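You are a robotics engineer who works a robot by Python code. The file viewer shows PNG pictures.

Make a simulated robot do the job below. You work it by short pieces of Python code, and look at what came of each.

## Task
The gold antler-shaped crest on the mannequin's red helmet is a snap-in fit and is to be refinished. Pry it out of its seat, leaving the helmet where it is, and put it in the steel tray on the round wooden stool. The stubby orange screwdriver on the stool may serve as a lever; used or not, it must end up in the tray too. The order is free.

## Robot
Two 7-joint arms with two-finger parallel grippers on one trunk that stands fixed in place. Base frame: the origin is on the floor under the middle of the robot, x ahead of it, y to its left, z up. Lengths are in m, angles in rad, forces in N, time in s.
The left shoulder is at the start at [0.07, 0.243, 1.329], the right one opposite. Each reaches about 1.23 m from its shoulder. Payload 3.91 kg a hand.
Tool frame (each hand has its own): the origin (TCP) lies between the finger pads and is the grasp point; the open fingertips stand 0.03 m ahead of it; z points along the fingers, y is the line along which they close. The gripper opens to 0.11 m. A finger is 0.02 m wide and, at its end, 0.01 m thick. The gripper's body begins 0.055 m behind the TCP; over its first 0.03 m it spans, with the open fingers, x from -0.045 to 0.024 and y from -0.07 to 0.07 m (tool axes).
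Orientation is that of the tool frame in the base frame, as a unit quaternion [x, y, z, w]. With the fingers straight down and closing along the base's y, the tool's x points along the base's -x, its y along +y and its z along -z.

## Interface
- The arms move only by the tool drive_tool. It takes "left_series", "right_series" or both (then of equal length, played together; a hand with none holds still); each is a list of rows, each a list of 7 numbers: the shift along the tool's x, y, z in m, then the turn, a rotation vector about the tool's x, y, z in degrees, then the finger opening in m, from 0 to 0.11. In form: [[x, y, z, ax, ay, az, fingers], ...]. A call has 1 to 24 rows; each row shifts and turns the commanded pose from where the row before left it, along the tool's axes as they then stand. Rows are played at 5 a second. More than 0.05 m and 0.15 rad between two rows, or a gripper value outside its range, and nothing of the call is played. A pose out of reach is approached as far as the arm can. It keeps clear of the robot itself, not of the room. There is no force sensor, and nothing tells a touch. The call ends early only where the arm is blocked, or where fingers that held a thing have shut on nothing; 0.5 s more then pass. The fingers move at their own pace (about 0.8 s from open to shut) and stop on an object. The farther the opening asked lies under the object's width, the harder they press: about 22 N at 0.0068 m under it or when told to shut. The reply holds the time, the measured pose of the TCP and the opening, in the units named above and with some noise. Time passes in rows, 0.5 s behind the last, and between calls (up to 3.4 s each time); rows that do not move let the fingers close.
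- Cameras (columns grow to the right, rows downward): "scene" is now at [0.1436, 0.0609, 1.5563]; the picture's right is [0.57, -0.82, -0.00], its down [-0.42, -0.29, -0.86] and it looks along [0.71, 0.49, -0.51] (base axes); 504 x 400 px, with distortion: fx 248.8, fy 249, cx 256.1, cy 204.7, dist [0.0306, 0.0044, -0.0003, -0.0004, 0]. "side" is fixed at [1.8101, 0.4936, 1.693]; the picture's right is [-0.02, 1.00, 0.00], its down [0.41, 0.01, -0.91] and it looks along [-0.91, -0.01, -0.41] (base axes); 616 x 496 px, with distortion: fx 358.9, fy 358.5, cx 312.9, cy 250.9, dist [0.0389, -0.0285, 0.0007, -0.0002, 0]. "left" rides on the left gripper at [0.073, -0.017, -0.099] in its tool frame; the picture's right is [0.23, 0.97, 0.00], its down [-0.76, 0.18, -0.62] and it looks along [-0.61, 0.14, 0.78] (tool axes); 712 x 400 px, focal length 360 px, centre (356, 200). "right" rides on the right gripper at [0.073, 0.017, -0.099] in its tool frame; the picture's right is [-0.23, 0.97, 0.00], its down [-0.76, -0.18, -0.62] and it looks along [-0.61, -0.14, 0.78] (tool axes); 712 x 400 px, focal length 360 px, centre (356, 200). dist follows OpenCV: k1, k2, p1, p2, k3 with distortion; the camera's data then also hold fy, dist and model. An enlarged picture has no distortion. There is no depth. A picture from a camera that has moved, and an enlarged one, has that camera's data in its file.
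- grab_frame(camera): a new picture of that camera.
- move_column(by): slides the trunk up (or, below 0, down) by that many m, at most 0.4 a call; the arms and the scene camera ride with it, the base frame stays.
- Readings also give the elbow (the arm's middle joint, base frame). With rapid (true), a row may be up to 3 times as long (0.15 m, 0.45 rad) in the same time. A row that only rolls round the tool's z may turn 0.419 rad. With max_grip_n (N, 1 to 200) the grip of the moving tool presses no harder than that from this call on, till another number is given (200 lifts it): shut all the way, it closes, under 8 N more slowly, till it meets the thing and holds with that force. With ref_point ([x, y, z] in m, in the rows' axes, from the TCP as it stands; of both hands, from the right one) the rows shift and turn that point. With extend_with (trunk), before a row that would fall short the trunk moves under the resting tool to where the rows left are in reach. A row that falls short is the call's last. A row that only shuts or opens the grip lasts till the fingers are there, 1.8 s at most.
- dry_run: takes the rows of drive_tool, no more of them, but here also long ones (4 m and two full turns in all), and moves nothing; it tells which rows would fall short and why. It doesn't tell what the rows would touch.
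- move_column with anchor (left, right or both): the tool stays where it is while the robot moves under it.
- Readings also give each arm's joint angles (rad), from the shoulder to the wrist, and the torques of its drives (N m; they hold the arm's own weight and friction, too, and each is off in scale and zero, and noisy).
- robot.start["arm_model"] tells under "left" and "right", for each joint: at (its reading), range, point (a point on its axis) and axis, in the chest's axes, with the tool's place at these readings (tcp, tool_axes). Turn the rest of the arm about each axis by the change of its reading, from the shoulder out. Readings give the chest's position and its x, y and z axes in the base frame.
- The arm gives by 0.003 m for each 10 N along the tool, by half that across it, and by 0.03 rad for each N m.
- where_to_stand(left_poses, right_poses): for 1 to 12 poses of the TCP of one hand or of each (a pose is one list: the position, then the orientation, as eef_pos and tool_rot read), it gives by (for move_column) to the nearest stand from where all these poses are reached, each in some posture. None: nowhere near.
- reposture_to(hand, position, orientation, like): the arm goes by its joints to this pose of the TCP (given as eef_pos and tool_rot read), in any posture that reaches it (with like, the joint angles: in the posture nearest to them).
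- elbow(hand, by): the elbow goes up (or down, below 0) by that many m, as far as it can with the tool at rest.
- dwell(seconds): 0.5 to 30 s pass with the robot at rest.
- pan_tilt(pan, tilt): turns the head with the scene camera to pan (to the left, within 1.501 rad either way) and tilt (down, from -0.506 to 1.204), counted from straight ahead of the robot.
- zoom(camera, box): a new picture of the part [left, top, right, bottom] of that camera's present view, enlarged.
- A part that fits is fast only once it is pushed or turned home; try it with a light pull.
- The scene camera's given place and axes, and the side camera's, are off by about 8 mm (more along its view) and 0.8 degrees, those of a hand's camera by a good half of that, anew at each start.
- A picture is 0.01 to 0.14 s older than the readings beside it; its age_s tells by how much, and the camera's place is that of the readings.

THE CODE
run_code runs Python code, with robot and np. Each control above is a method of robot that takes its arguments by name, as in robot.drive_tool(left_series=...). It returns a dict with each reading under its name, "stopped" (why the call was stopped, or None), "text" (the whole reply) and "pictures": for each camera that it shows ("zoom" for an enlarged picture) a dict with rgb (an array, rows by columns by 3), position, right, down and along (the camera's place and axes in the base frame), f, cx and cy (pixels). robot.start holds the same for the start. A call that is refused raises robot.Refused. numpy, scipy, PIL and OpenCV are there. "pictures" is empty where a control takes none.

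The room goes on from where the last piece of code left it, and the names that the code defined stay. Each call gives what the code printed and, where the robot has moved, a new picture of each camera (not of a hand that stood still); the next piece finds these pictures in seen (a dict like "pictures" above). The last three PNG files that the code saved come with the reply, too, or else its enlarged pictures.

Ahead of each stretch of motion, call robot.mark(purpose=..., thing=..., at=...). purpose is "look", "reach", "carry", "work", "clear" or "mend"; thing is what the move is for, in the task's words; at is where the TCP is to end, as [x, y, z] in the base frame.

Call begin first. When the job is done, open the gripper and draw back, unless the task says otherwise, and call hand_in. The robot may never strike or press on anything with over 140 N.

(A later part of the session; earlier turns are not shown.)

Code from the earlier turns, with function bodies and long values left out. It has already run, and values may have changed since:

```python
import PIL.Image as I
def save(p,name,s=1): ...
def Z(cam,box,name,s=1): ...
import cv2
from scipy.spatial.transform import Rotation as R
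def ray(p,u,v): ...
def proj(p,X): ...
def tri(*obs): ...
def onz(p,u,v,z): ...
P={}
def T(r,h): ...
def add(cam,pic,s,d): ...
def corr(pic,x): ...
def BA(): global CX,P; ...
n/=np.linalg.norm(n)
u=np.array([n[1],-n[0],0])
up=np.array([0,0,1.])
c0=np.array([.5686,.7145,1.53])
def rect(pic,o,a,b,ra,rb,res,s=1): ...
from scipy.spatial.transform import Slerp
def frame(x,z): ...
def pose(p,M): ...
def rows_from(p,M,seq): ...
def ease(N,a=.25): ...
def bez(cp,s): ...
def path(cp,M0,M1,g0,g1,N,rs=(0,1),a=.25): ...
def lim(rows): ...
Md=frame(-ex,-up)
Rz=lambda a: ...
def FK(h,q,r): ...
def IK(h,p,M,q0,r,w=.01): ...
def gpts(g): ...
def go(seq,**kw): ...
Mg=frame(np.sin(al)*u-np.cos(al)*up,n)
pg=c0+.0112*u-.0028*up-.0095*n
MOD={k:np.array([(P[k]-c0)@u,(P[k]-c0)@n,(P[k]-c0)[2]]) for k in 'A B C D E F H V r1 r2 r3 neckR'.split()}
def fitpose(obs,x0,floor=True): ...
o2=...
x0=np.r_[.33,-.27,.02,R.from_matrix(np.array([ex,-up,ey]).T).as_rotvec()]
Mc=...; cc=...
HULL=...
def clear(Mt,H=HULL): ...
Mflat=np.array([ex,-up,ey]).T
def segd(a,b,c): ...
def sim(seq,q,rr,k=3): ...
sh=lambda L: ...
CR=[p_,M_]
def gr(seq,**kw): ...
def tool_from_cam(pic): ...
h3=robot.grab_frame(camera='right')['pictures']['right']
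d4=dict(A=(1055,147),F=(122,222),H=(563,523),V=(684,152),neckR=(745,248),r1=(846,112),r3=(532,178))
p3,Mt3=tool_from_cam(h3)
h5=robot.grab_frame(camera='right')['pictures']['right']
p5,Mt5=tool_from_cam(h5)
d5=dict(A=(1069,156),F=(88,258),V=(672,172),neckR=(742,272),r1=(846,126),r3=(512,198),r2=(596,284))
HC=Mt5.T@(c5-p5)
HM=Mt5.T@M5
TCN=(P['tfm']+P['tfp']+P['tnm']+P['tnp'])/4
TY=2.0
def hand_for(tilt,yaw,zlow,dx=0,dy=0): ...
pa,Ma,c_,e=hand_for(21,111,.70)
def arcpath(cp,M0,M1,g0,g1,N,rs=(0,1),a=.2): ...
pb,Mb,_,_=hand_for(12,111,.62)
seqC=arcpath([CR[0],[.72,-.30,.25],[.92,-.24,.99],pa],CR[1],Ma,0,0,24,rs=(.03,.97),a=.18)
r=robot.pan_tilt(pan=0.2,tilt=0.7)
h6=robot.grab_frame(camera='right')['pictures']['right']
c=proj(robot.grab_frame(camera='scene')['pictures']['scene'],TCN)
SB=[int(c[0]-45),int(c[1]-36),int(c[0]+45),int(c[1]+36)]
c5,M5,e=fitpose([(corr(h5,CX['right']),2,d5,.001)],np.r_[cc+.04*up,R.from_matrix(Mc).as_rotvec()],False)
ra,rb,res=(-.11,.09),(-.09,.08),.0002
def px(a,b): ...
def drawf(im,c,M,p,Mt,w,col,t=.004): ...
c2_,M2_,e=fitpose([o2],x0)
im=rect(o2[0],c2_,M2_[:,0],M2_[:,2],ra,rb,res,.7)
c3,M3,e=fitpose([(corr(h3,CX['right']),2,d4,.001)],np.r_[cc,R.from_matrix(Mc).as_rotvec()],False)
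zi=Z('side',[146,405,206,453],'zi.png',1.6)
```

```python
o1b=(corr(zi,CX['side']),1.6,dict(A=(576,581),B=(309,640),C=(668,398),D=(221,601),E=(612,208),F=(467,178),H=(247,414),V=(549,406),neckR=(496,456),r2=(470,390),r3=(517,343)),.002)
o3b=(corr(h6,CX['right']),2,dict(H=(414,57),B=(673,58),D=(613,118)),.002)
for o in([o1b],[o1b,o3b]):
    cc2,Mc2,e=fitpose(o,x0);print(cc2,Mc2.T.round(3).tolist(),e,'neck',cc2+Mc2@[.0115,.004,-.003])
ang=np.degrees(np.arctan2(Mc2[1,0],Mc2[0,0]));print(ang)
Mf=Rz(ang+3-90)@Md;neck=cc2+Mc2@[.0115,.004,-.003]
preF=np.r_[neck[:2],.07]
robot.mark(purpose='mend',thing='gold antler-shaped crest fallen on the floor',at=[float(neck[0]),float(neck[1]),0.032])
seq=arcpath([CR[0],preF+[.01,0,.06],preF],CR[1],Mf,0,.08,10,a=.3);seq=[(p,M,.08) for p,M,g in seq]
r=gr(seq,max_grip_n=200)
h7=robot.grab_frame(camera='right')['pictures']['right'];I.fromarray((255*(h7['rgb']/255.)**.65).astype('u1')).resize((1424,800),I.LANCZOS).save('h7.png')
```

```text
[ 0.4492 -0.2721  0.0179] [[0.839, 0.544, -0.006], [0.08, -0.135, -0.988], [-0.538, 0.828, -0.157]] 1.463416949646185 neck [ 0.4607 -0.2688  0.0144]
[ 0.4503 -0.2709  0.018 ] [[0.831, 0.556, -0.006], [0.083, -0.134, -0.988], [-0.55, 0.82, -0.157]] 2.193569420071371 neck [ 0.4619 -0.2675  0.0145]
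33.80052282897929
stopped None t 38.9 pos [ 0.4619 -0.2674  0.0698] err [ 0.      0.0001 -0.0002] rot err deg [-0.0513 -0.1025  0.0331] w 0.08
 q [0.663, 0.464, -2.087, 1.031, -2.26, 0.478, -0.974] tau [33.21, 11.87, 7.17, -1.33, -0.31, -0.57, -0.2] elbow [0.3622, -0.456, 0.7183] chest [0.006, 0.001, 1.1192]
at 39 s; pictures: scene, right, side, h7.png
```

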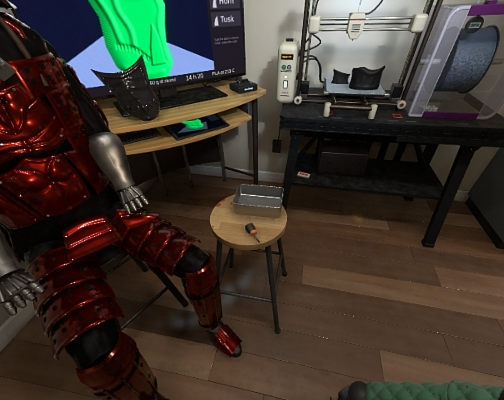

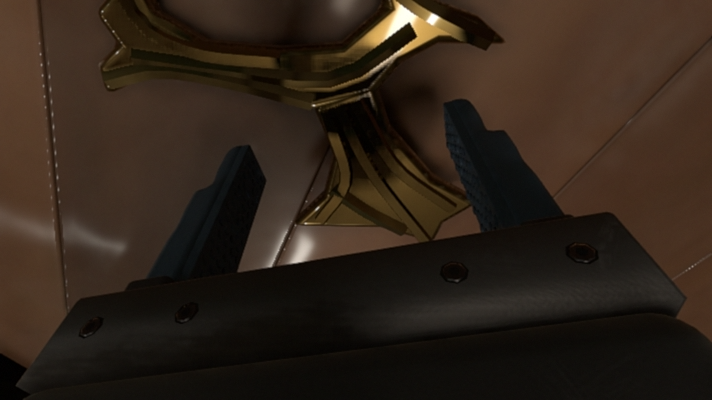

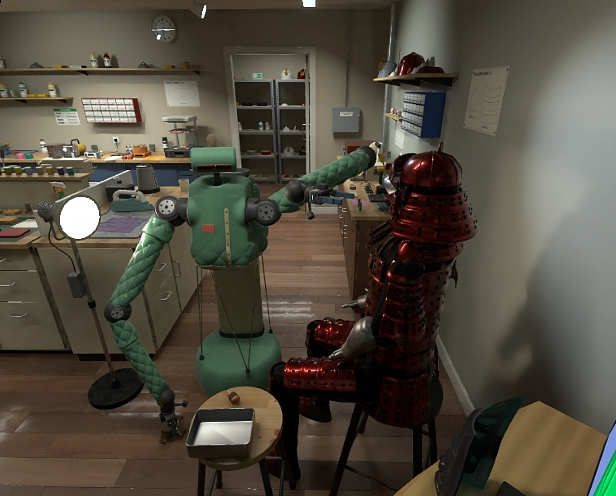

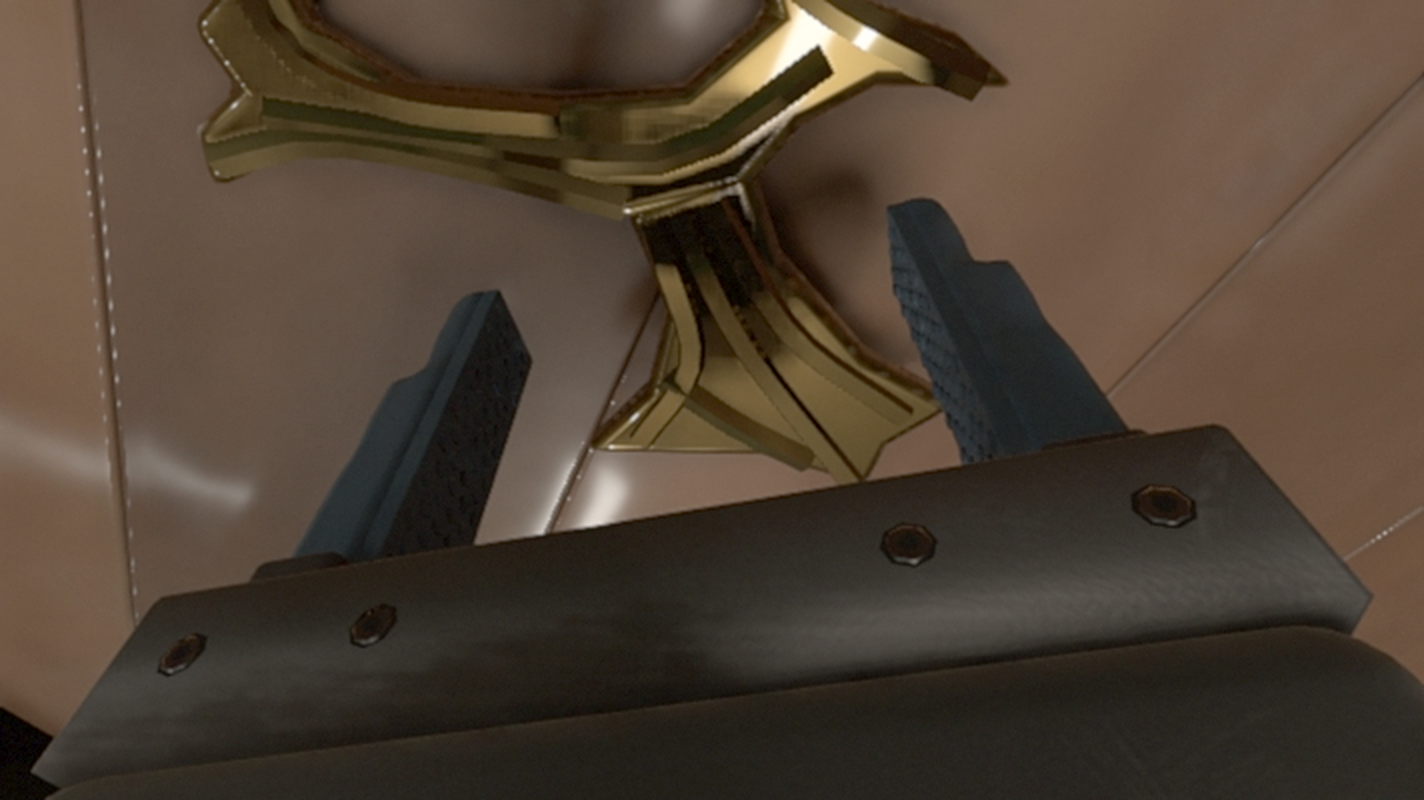

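```python
p7,Mt7=tool_from_cam(h7);print(p7)
d7=dict(A=(1006,83),F=(217,178),H=(592,446),V=(690,100),neckR=(744,181),r1=(826,60),r3=(559,124),r2=(630,198))
for fl in(True,False):
    c7,M7,e=fitpose([(corr(h7,CX['right']),2,d7,.001)],np.r_[cc2,R.from_matrix(Mc2).as_rotvec()],fl)
    print(M7.T.round(3).tolist(),round(e,1),'neck',c7+M7@[.0115,.004,-.0025],'ang',np.degrees(np.arctan2(M7[1,0],M7[0,0])))
for fl in(True,False):
    c3,M3,e=fitpose([(corr(h3,CX['right']),2,d4,.001)],np.r_[cc,R.from_matrix(Mc).as_rotvec()],fl);print('before',c3+M3@[.0115,.004,-.0025])
```

```text
[ 0.4628 -0.2657  0.0684]
[[0.833, 0.554, 0.001], [0.084, -0.126, -0.989], [-0.547, 0.823, -0.151]] 2.3 neck [ 0.4642 -0.2629  0.014 ] ang 33.619826216122746
[[0.836, 0.549, -0.012], [0.07, -0.129, -0.989], [-0.545, 0.826, -0.146]] 1.9 neck [ 0.4646 -0.2644  0.0092] ang 33.31430274258983
before [ 0.3804 -0.2776  0.014 ]
before [ 0.3806 -0.2787  0.0106]
at 39 s; pictures: none, as the robot has not moved
```

```python
nd=np.array([.082,-.126,-.989]);nd/=np.linalg.norm(nd)
Mf=frame((Rz(33.5+3-90)@Md)[:,0],nd)
nk=np.array([.4645,-.2642,.0098])-[.0007,.0015,-.001]
pf2=nk-.0205*nd;print(pf2)
seq=path([CR[0],pf2-.02*nd,pf2],CR[1],Mf,.08,.076,7,rs=(0,.7))+[(pf2,Mf,.062),(pf2,Mf,0.),(pf2,Mf,0.)]
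r=gr(seq)
def HP(name):
    h=robot.grab_frame(camera='right')['pictures']['right'];I.fromarray((255*(h['rgb']/255.)**.65).astype('u1')).resize((1424,800),I.LANCZOS).save(name);return h
h8=HP('h8.png');zq=Z('side',[140,395,210,451],'zq.png',1.6)
```

```text
[ 0.4621 -0.2631  0.0311]
stopped None t 41.8 pos [ 0.4619 -0.2625  0.0308] err [-0.0002  0.0006 -0.0003] rot err deg [0.016  0.013  0.0278] w 0.0537
 q [0.588, 0.374, -2.058, 0.878, -2.456, 0.545, -0.82] tau [31.68, 6.81, 6.47, -0.56, -0.24, -0.64, -0.11] elbow [0.3429, -0.4097, 0.6803] chest [0.0057, 0.0014, 1.1192]
at 42 s; pictures: scene, right, side, h8.png, zq.png
```

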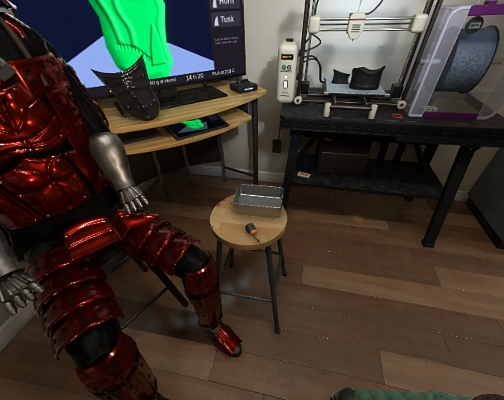

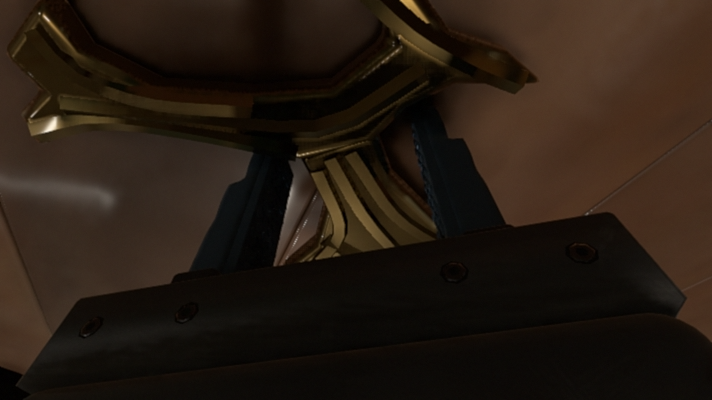

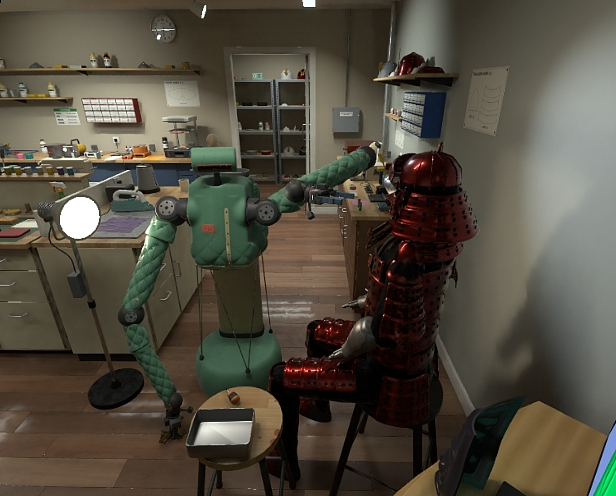

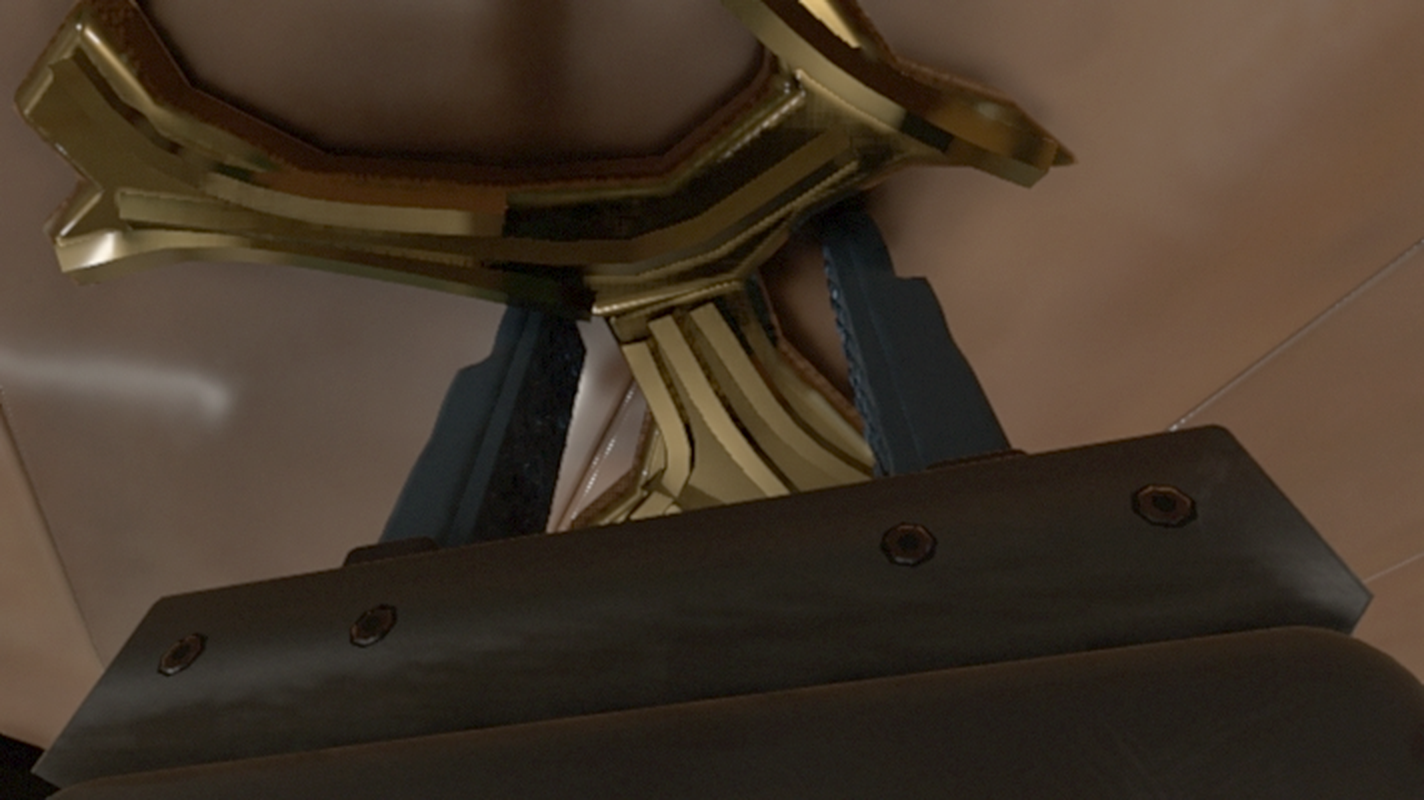

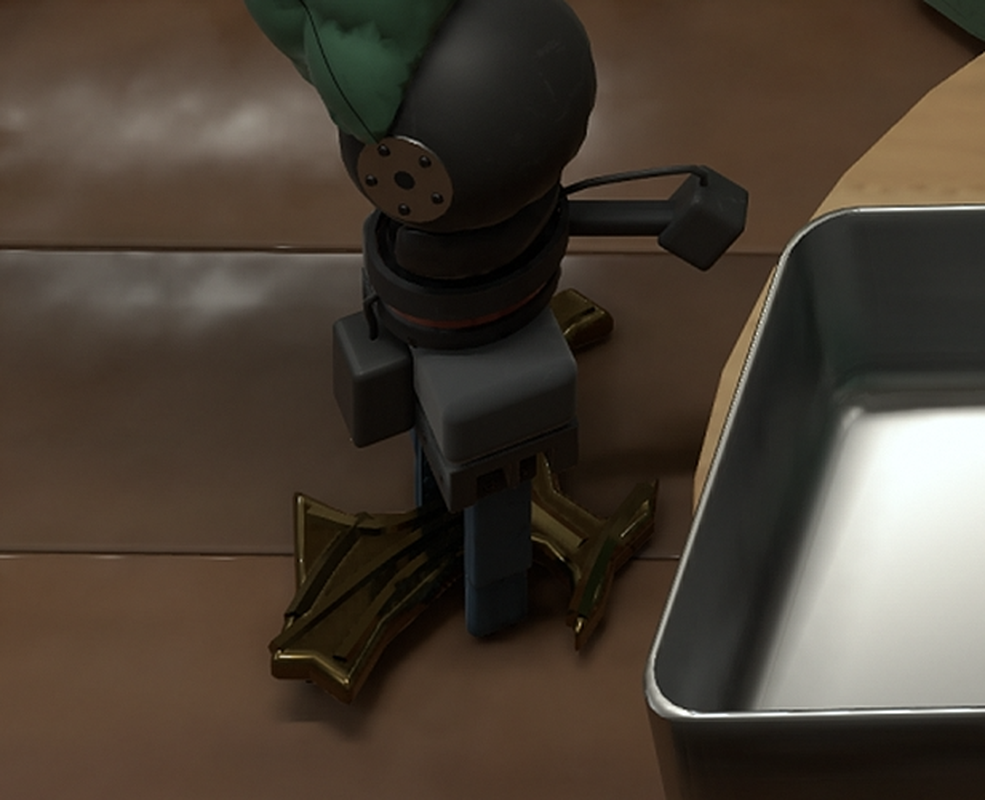

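```python
robot.mark(purpose='carry',thing='gold antler-shaped crest',at=[float(v) for v in pb])
r=gr(arcpath([CR[0],CR[0]+[0,0,.04],CR[0]+[.05,0,.085]],Mf,Mf,0,0,10,a=.4))
h9=HP('h9.png');zq=Z('side',[130,390,210,454],'zq.png',1.6)
```

```text
stopped None t 44.3 pos [ 0.5117 -0.2635  0.116 ] err [-0.0004 -0.0004 -0.0001] rot err deg [0.1694 0.0636 0.016 ] w 0.0537
 q [0.728, 0.489, -2.058, 1.14, -2.442, 0.674, -0.813] tau [36.17, 12.18, 8.05, 1.3, -0.39, -0.32, -0.19] elbow [0.3833, -0.4709, 0.7386] chest [0.0059, 0.0012, 1.1182]
at 44 s; pictures: scene, right, side, h9.png, zq.png
```

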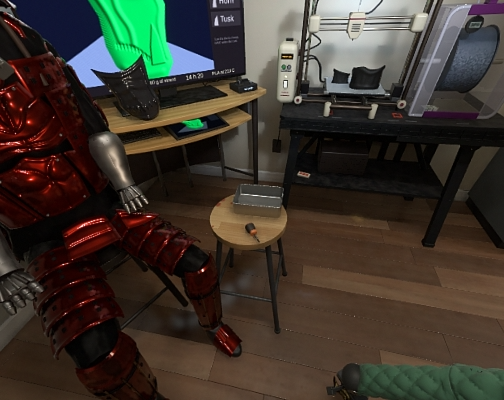

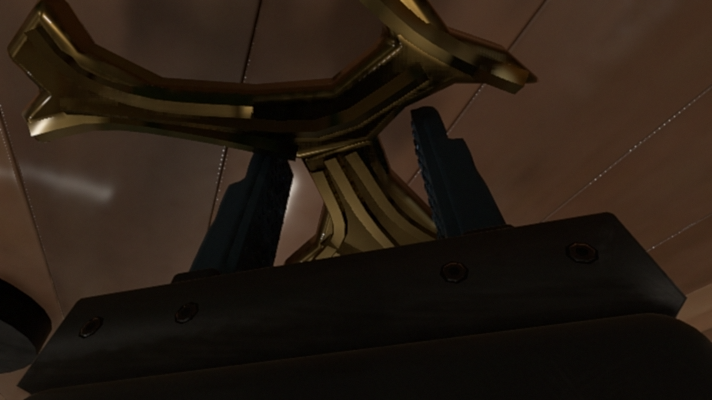

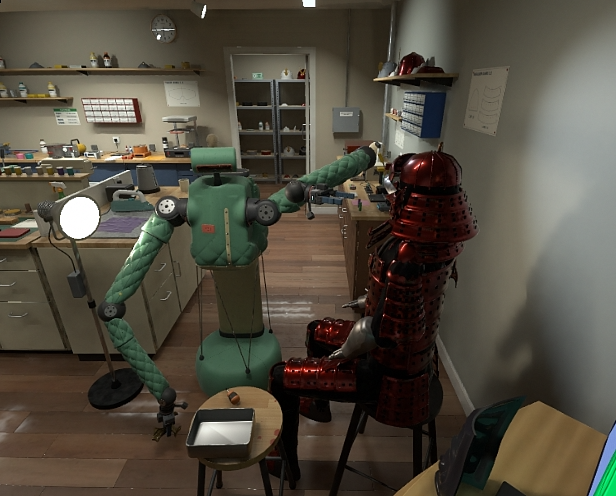

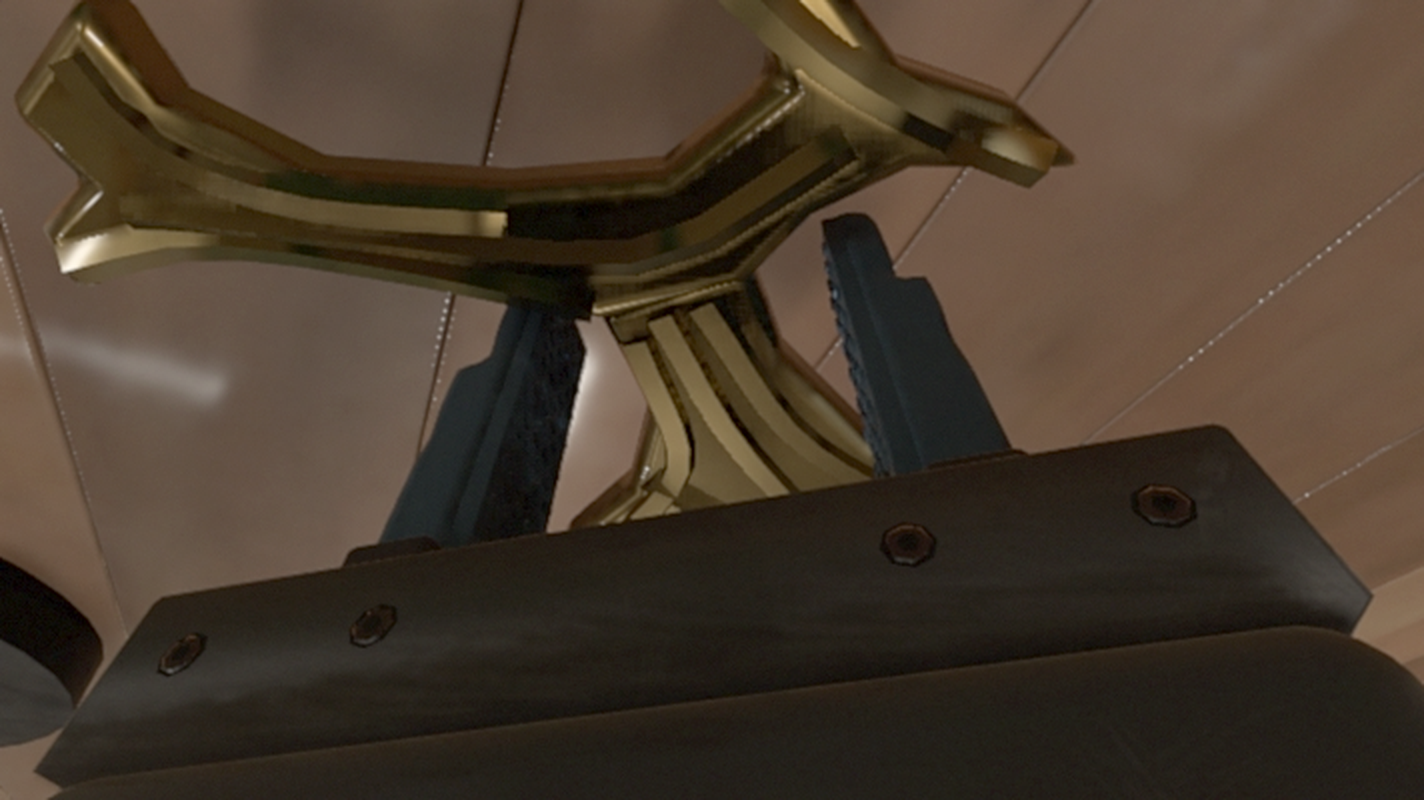

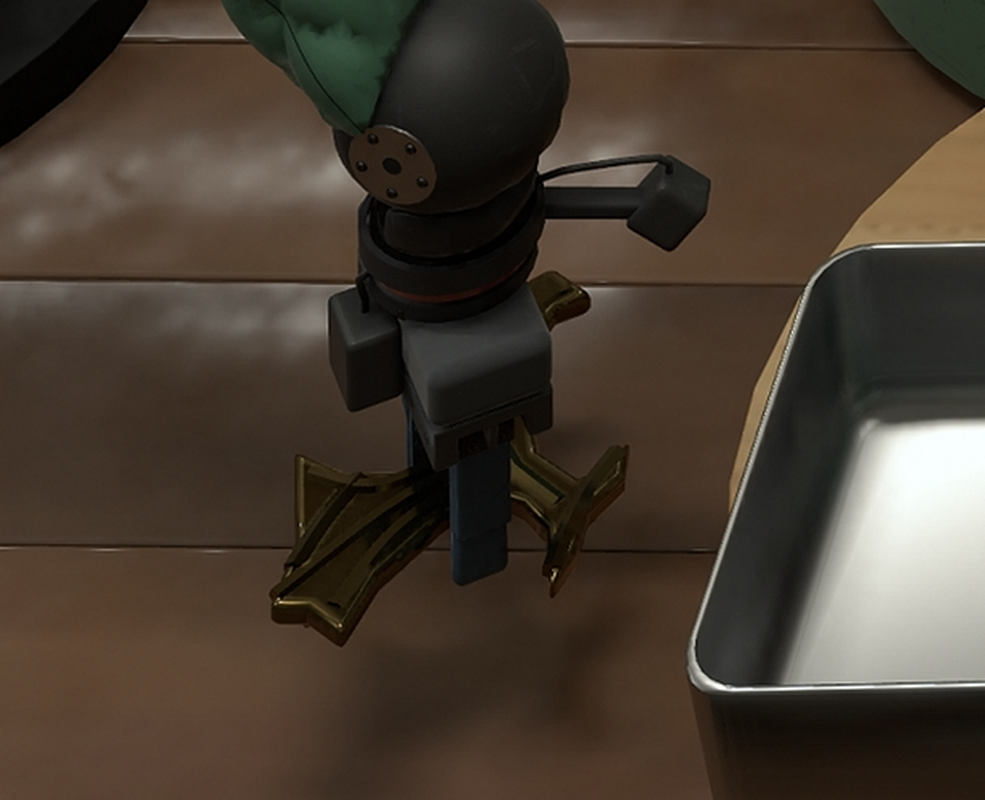

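```python
p9,Mt9=tool_from_cam(h9)
d9=dict(A=(1074,160),F=(72,280),V=(670,181),neckR=(745,280),r1=(848,141),r3=(507,213),r2=(592,300),H=(571,527))
d10=dict(A=(554,585),B=(341,632),C=(628,446),D=(274,603),H=(298,457),E=(586,295))
for obs in([(corr(h9,CX['right']),2,d9,.001)],[(corr(h9,CX['right']),2,d9,.001),(corr(zq,CX['side']),1.6,d10,.004)]):
    c9,M9,e=fitpose(obs,np.r_[p9,R.from_matrix(Mc2).as_rotvec()],False);print((Mt9.T@M9).T.round(3).tolist(),round(e,1),'tcp in crest',M9.T@(p9-c9))
HC=Mt9.T@(c9-p9);HM=Mt9.T@M9
pa,Ma,c_,e=hand_for(20,111,.70);print(pa,Ma[:,2])
pb,Mb,_,_=hand_for(12,111,.62)
pm=np.array([.83,-.19,.60]);Mm=Slerp([0,1],R.from_matrix([CR[1],Ma]))(.5).as_matrix()
sA=arcpath([CR[0],[.72,-.26,.33],pm],CR[1],Mm,0,0,24,a=.35)
sB=arcpath([pm,[.90,-.14,.78],[.95,.05,.81],pa],Mm,Ma,0,0,24,a=.35)
print(lim(rows_from(*CR,sA+sB)))
for p_,M_,g in sB[3::3]:
    W=p_+(HC+HULL@HM.T)@M_.T;print(p_,'low',W[:,2].min().round(3),'dist to stool edge',(np.linalg.norm(W[:,:2]-[.895,.218],axis=1).min()-.15).round(3))
q=sim(sA+sB,np.array(r['right_joint angles']),r,6)
t=robot.dry_run(right_series=rows_from(*CR,(sA+sB)[3::4]+[(pb,Mb,0)]))['text'];print(t)
if t.startswith('every'):
    r=gr(sA);h10=HP('h10.png')
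```

```text
[[-0.061, 0.998, 0.014], [0.035, -0.012, 0.999], [0.998, 0.062, -0.034]] 1.5 tcp in crest [ 0.0113 -0.016  -0.002 ]
[[-0.06, 0.998, 0.001], [0.021, -0.0, 1.0], [0.998, 0.06, -0.021]] 1.8 tcp in crest [ 0.0118 -0.0149 -0.0025]
[0.9611 0.2041 0.7438] [ 0.3596  0.0215 -0.9328]
(np.float64(0.032855535760797895), np.float64(0.03916115787097353))
[ 0.8442 -0.1777  0.6352] low 0.596 dist to stool edge 0.18
[ 0.87   -0.1437  0.6916] low 0.651 dist to stool edge 0.144
[ 0.8992 -0.0844  0.7418] low 0.701 dist to stool edge 0.085
[ 0.9242 -0.0098  0.7698] low 0.728 dist to stool edge 0.013
[0.9433 0.0713 0.7755] low 0.733 dist to stool edge -0.063
[0.9554 0.1469 0.7635] low 0.72 dist to stool edge -0.121
[0.9603 0.1945 0.7478] low 0.704 dist to stool edge -0.128
[ 0.58 -0.26  0.19] [ 0.86  0.52 -2.09  1.24 -2.36  0.73 -0.96] 0.0 elb [ 0.42 -0.48  0.79] head 0.31 pole 0.37
[ 0.7  -0.24  0.34] [ 1.12  0.57 -2.11  1.41 -2.23  0.84 -1.24] 0.0 elb [ 0.48 -0.51  0.9 ] head 0.28 pole 0.4
[ 0.79 -0.21  0.51] [ 1.36  0.58 -2.1   1.52 -2.07  0.94 -1.54] 0.0 elb [ 0.52 -0.51  1.  ] head 0.27 pole 0.43
[ 0.83 -0.19  0.6 ] [ 1.47  0.57 -2.08  1.55 -1.99  0.99 -1.7 ] 0.0 elb [ 0.53 -0.51  1.05] head 0.27 pole 0.44
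[ 0.86 -0.16  0.67] [ 1.54  0.54 -2.05  1.55 -1.91  1.03 -1.84] 0.0 elb [ 0.55 -0.5   1.09] head 0.28 pole 0.46
[ 0.92 -0.04  0.76] [ 1.61  0.36 -1.98  1.42 -1.81  1.09 -2.08] 0.0 elb [ 0.58 -0.4   1.13] head 0.33 pole 0.55
[0.95 0.12 0.77] [ 1.57  0.09 -1.94  1.14 -1.76  1.08 -2.32] 0.0 elb [ 0.61 -0.26  1.1 ] head 0.38 pole 0.66
[0.96 0.2  0.74] [ 1.51 -0.06 -1.93  0.95 -1.75  1.05 -2.47] 0.0 elb [ 0.6  -0.18  1.07] head 0.39 pole 0.72
every row is in reach
stopped None t 50.0 pos [ 0.8285 -0.1915  0.6005] err [-0.0015 -0.0015  0.0005] rot err deg [-0.0634 -0.0109  0.2802] w 0.0536
 q [1.485, 0.592, -2.093, 1.592, -2.002, 0.99, -1.667] tau [55.51, 1.9, 20.02, -2.92, -0.45, -0.69, -0.23] elbow [0.5329, -0.5176, 1.0606] chest [0.0075, 0.0029, 1.1182]
at 50 s; pictures: scene, right, side, h10.png
```

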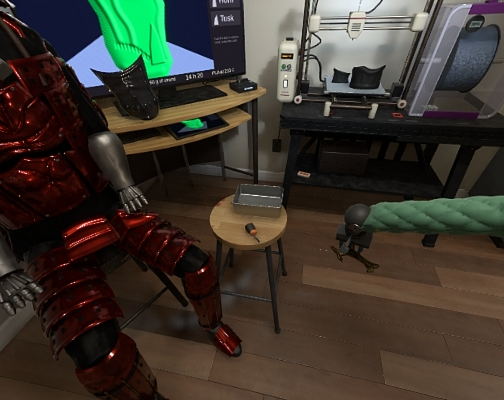

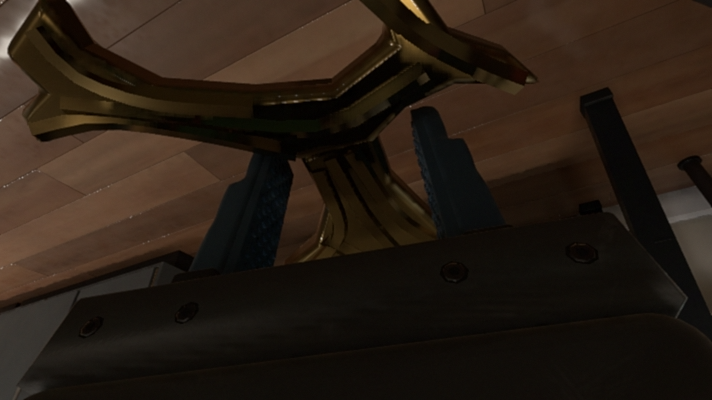

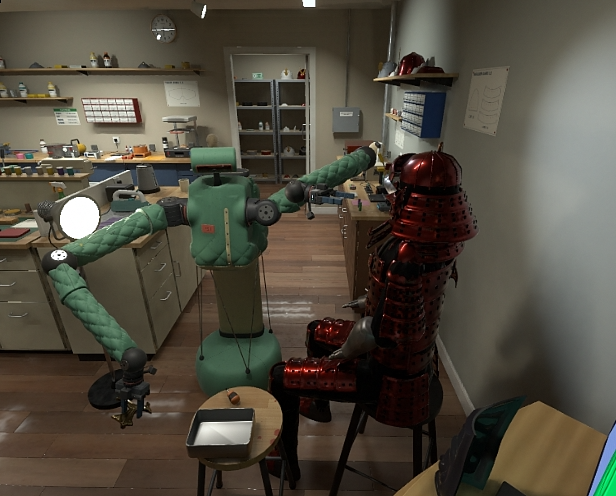

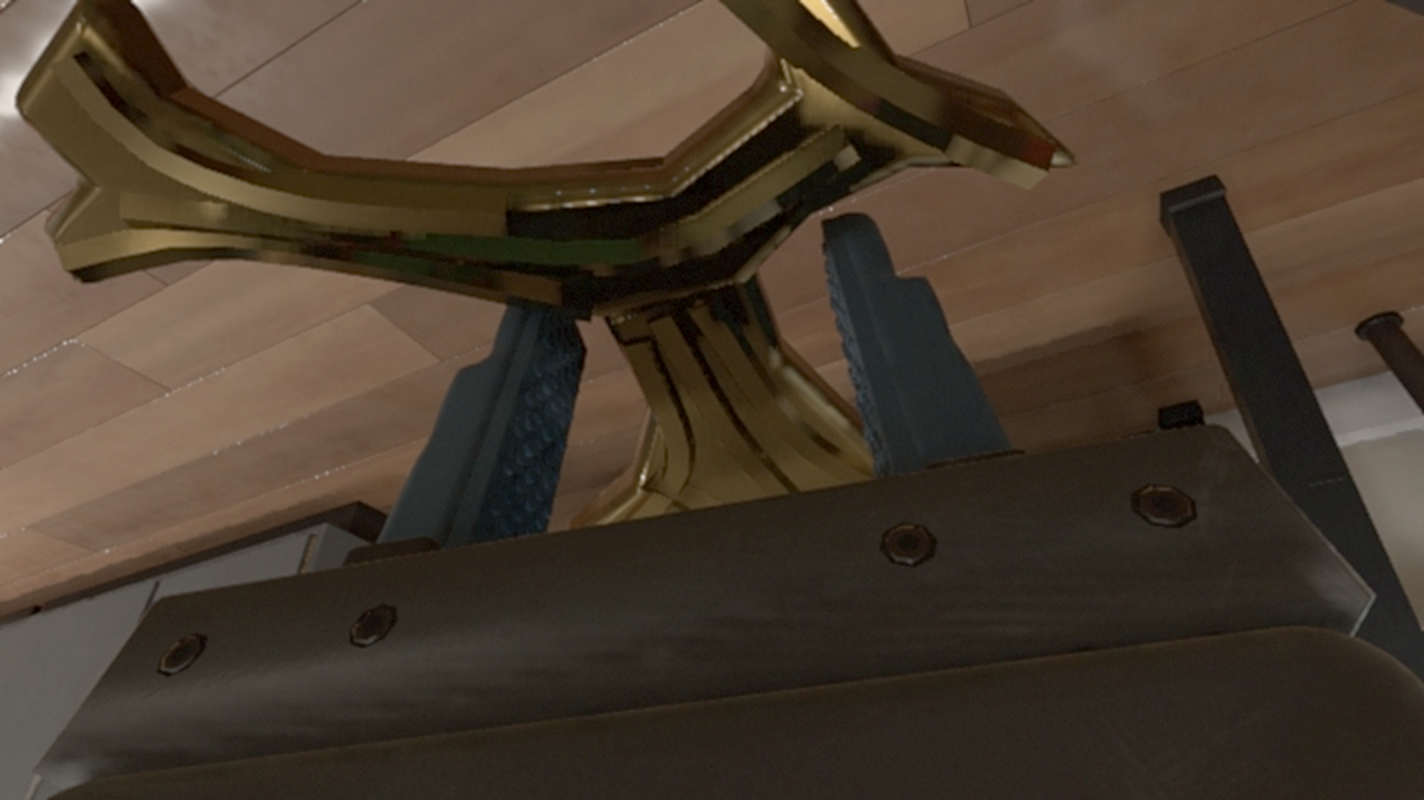

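```python
pa,Ma,c_,e=hand_for(20,111,.692)
sB=arcpath([pm,[.90,-.14,.78],[.955,.10,.82],pa],Mm,Ma,0,0,24,a=.35)
r=gr(sB);h11=HP('h11.png')
zo=Z('side',[175,385,275,465],'zo.png',2)
SB=[SB[0],SB[1]-4,SB[2],SB[3]-4]
zp2=Z('scene',SB,'zp2.png',2)
```

```text
stopped None t 55.9 pos [0.96   0.2038 0.7381] err [-0.0011 -0.0003  0.0023] rot err deg [-0.1223 -0.0789  0.0928] w 0.0536
 q [1.538, -0.028, -1.948, 1.028, -1.758, 1.037, -2.416] tau [62.04, 0.5, 17.91, -8.08, -0.4, -0.51, -0.11] elbow [0.6106, -0.1921, 1.0835] chest [0.0092, 0.0058, 1.114]
at 56 s; pictures: scene, right, side, h11.png, zo.png, zp2.png
```

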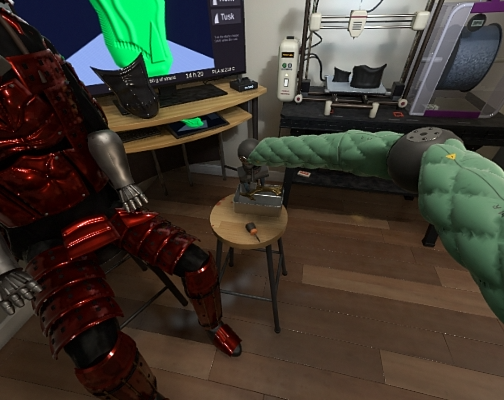

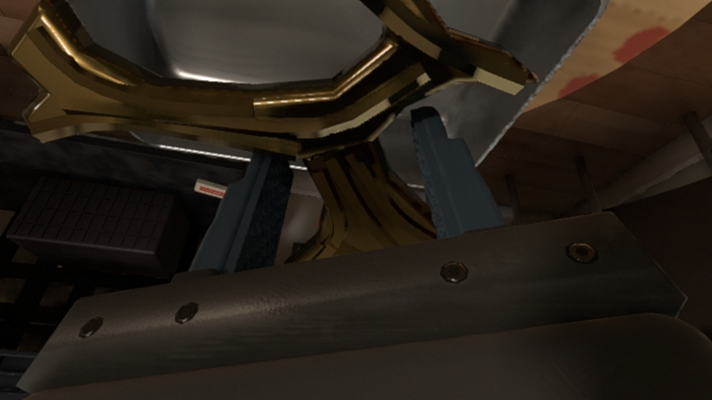

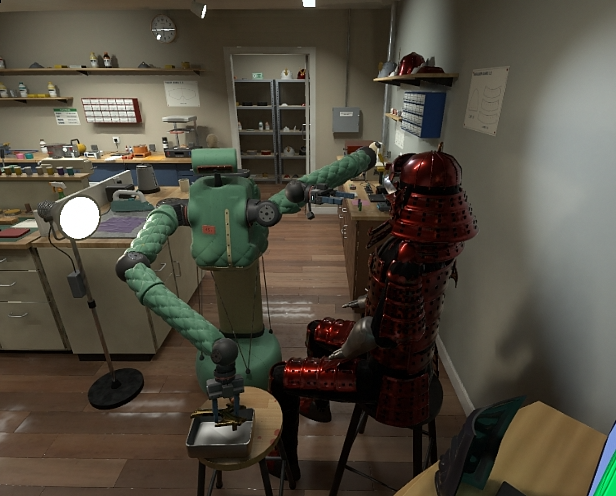

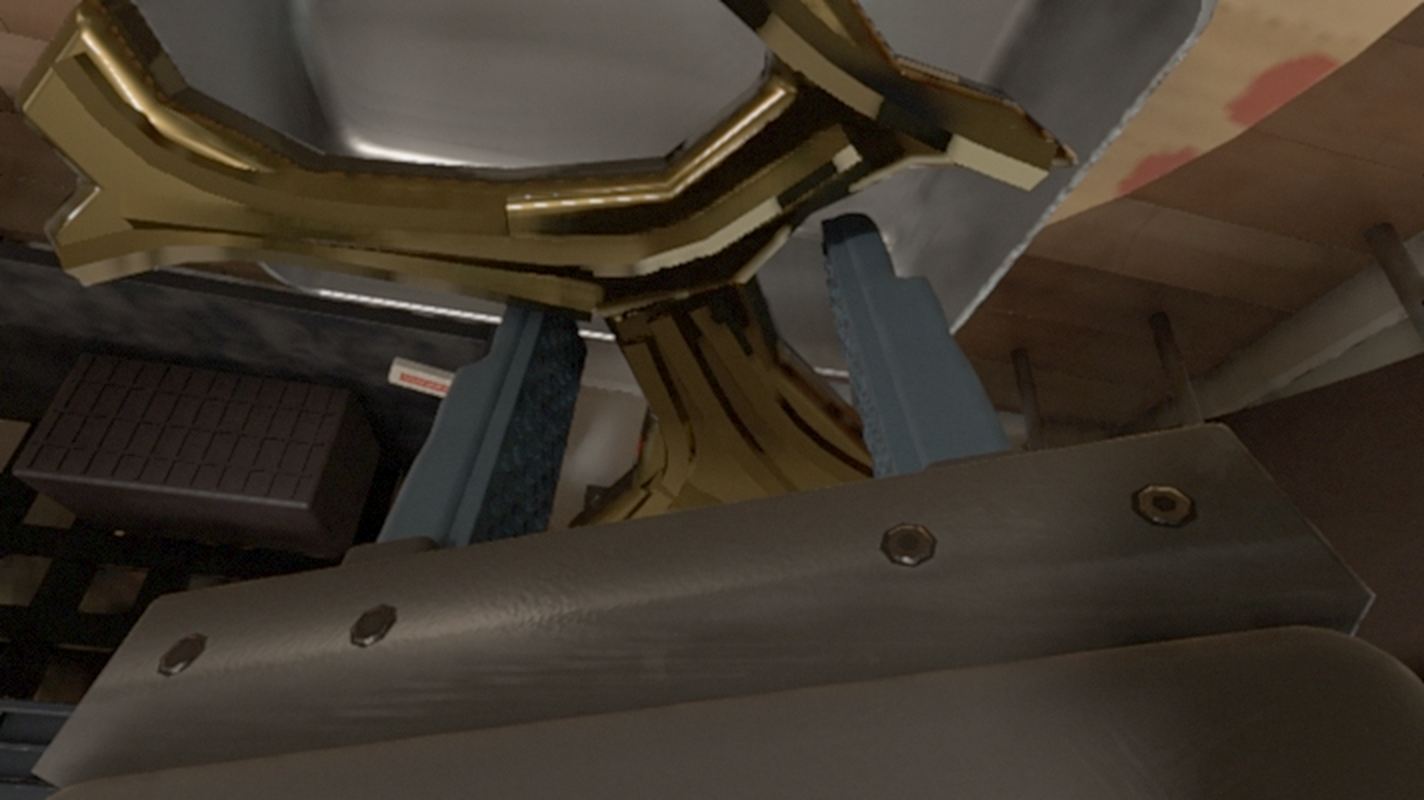

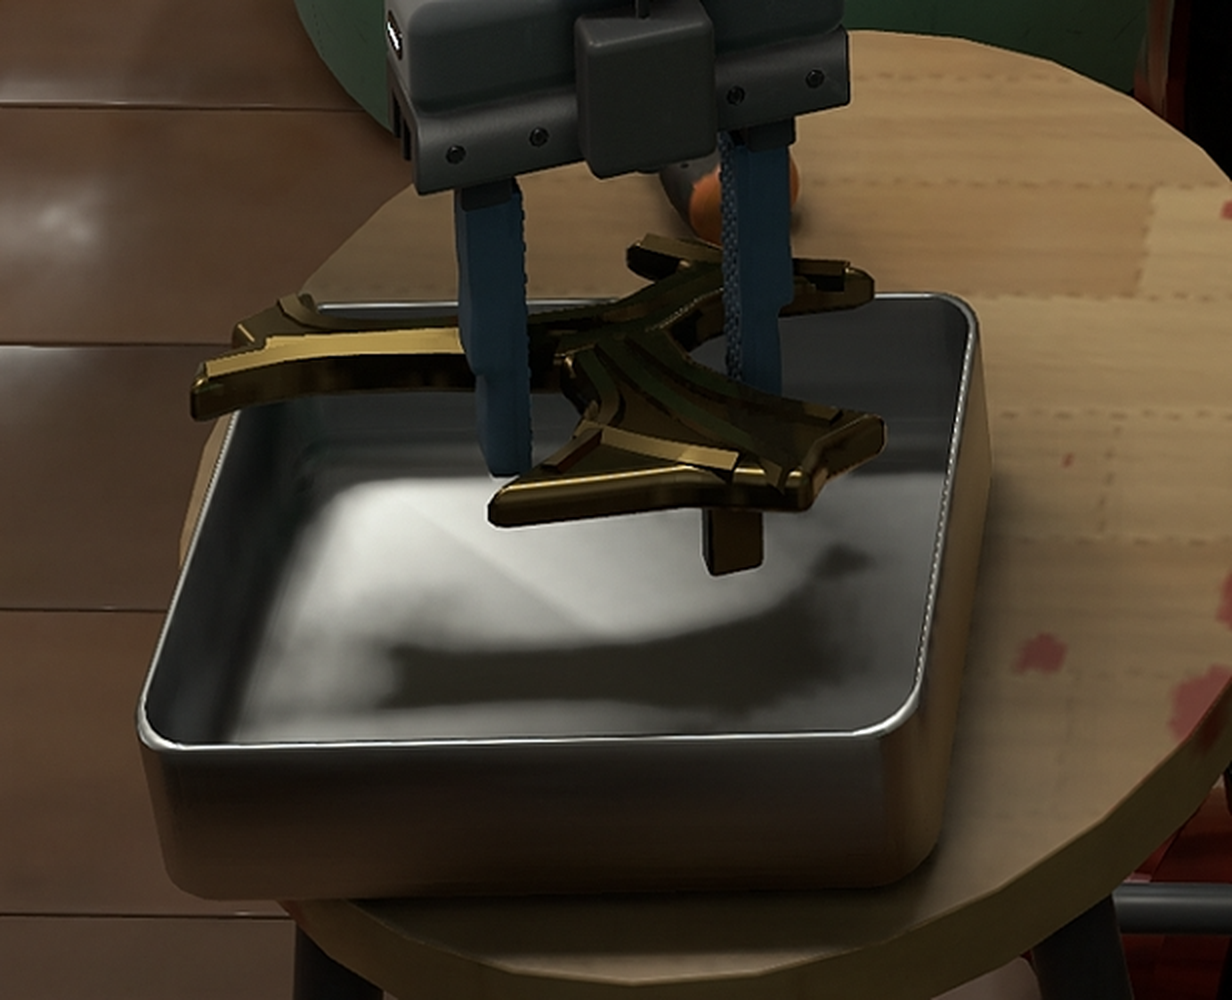

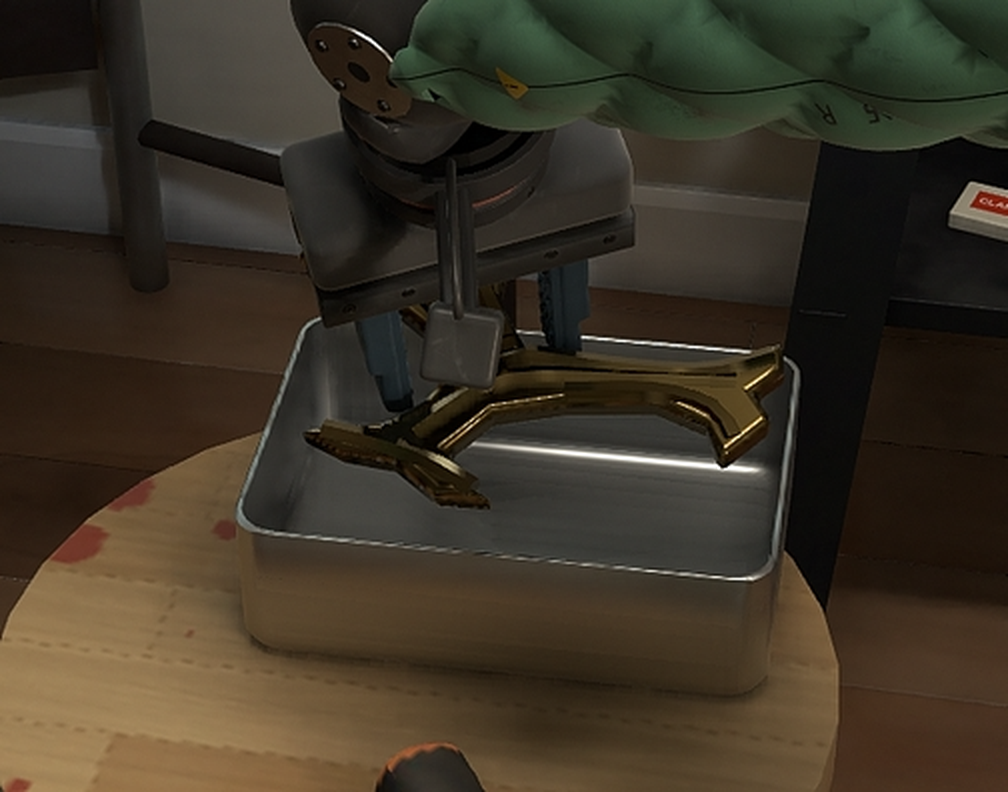

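```python
so=corr(zo,CX['side']);sc2=corr(zp2,CX['scene'])
def t2(a,b,so=so,sc=sc2):return tri((so,(a[0]+.5)/2-.5,(a[1]+.5)/2-.5),(sc,(b[0]+.5)/2-.5,(b[1]+.5)/2-.5))
off=[]
for k,a,b in(('tnp',(967,302),(240,523)),('tnm',(283,316),(765,576)),('tfm',(147,737),(797,364)),('s1',(1041,653),(224,530)),('s2',(1068,460),(190,634))):
    X_,e=t2(a,b);print(k,X_,X_-P[k],e);off.append(X_-P[k])
off=np.mean(off,0);print('off',off)
p11,Mt11=tool_from_cam(h11)
tt=lambda X:Rz(TY).T@(X-TCN)
D_=[]
for k,a,b in(('A',(874,287),(305,437)),('C',(628,257),(489,505)),('F',(193,398),(781,356))):
    X_,e=t2(a,b);m=MOD[k].copy();m[1]=.004;pred=p11+Mt11@(HC+HM@m);print(k,'tray frame',tt(X_-off),'pred',tt(pred),e)
for k,a in(('H',(489,512)),('D',(810,490)),('B',(885,433)),('A',(874,287)),('C',(628,257)),('F',(193,398))):
    m=MOD[k].copy();m[1]=.004;pred=p11+Mt11@(HC+HM@m);print(k,a,proj(so,pred)*2+.5,tt(pred))
hc=corr(h11,CX['right'])
for z_ in(.6785,.675):
    print(z_,[tt(onz(hc,a/2,b/2,z_))[:2].round(4).tolist() for a,b in((1200,35),(1075,182),(955,325),(320,293),(490,321),(845,374))])
for k,a in(('tnp',(967,302)),('tnm',(283,316)),('tfm',(147,737)),('tfp',(903,724))):print(k,a,proj(so,P[k])*2+.5,tt(P[k]))
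```

```text
tnp [0.8995 0.2758 0.6783] [-0.0008  0.0005 -0.0002] [0.0004, 0.0004]
tnm [0.9059 0.0844 0.678 ] [-0.0014 -0.0013 -0.0014] [0.0006, 0.0006]
tfm [1.0358 0.0883 0.677 ] [-0.0013 -0.0017 -0.0018] [0.0011, 0.0011]
s1 [0.9631 0.3031 0.6185] [-0.001   0.0012 -0.0004] [0.0015, 0.0015]
s2 [0.9008 0.3005 0.6182] [-0.0012  0.0004 -0.0008] [0.0002, 0.0002]
off [-0.0011 -0.0002 -0.0009]
A tray frame [-0.0456  0.074   0.0283] pred [-0.0458  0.0757  0.026 ] [0.0001, 0.0001]
C tray frame [-0.0647  0.0028  0.0207] pred [-0.0645  0.0046  0.0192] [0.0003, 0.0003]
F tray frame [ 0.0035 -0.0942  0.0478] pred [ 0.0073 -0.0916  0.0453] [0.0002, 0.0002]
H (489, 512) [500.79   528.7658] [ 0.0589 -0.0002  0.0642]
D (810, 490) [816.324  506.7688] [0.0526 0.0766 0.0619]
B (885, 433) [894.1658 445.6007] [0.0267 0.0916 0.0525]
A (874, 287) [880.7884 292.9809] [-0.0458  0.0757  0.026 ]
C (628, 257) [635.093 261.938] [-0.0645  0.0046  0.0192]
F (193, 398) [199.6074 417.6105] [ 0.0073 -0.0916  0.0453]
0.6785 [[-0.0555, 0.1], [-0.0202, 0.0995], [0.0342, 0.0991], [0.0692, -0.0814], [0.0695, -0.0329], [0.0671, 0.0784]]
0.675 [[-0.0538, 0.1026], [-0.0176, 0.102], [0.0384, 0.1017], [0.0743, -0.0839], [0.0746, -0.034], [0.0722, 0.0803]]
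tnp (967, 302) [966.0754 303.2652] [-0.0653  0.0947 -0.    ]
tnm (283, 316) [283.011 316.241] [-0.0649 -0.0951  0.0009]
tfm (147, 737) [146.0618 736.8713] [ 0.0649 -0.0953  0.0003]
tfp (903, 724) [905.2204 724.5982] [ 0.0653  0.0957 -0.0012]
at 56 s; pictures: none, as the robot has not moved
```

```python
for k in 'ABCDEFH': m=MOD[k].copy();m[1]=.004;MOD[k+'m']=m
sc2b=dict(sc2);sc2b['position']=sc2['position']-2*off*[1,1,1]
oS=(so,2,dict(Hm=(489,512),Dm=(810,490),Bm=(885,433),Am=(874,287),Cm=(628,257),Fm=(193,398)),.001)
oC=(sc2b,2,dict(Am=(305,437),Cm=(489,505),Fm=(781,356),Em=(723,458)),.001)
cw,Mw,e=fitpose([oS,oC],np.r_[p11+Mt11@HC,R.from_matrix(Mt11@HM).as_rotvec()],False)
print(e,R.from_matrix(Mw@(Mt11@HM).T).as_rotvec(degrees=True),cw-(p11+Mt11@HC))
W=np.array([tt(cw+Mw@h) for h in HULL]);print(W.min(0),W.max(0))
HC=CR[1].T@(cw-CR[0]);HM=CR[1].T@Mw   # relative to the commanded pose
p1_,M1_,c_,e=hand_for(21,110.5,.683);p2_,M2_,c_,e=hand_for(20,110.5,.626);print(CR[0],p1_,p2_,c_)
seq=path([CR[0],p1_,p1_,p2_],CR[1],M2_,0,0,12,rs=(0,.4),a=.3)
r=gr(seq);h12=HP('h12.png')
zo2=Z('side',[175,385,275,465],'zo.png',2)
zp3=Z('scene',SB,'zp2.png',2)
```

```text
2.0639654995802617 [-0.1033 -1.2067 -0.4888] [-0.0003 -0.0017  0.0042]
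[-0.0665 -0.096   0.0182] [0.06   0.0902 0.0744]
[0.9611 0.2041 0.7358] [0.9644 0.207  0.7219] [0.9646 0.207  0.6639] 0.003970051502043383
stopped None t 58.8 pos [0.9639 0.2062 0.6665] err [-0.0007 -0.0008  0.0026] rot err deg [-0.1682  0.0428  0.304 ] w 0.0536
 q [1.443, -0.073, -1.962, 0.904, -1.761, 0.988, -2.471] tau [62.39, -2.31, 15.62, -4.73, -0.41, -0.8, -0.05] elbow [0.5996, -0.1679, 1.0347] chest [0.0091, 0.006, 1.114]
at 59 s; pictures: scene, right, side, h12.png, zo.png, zp2.png
```

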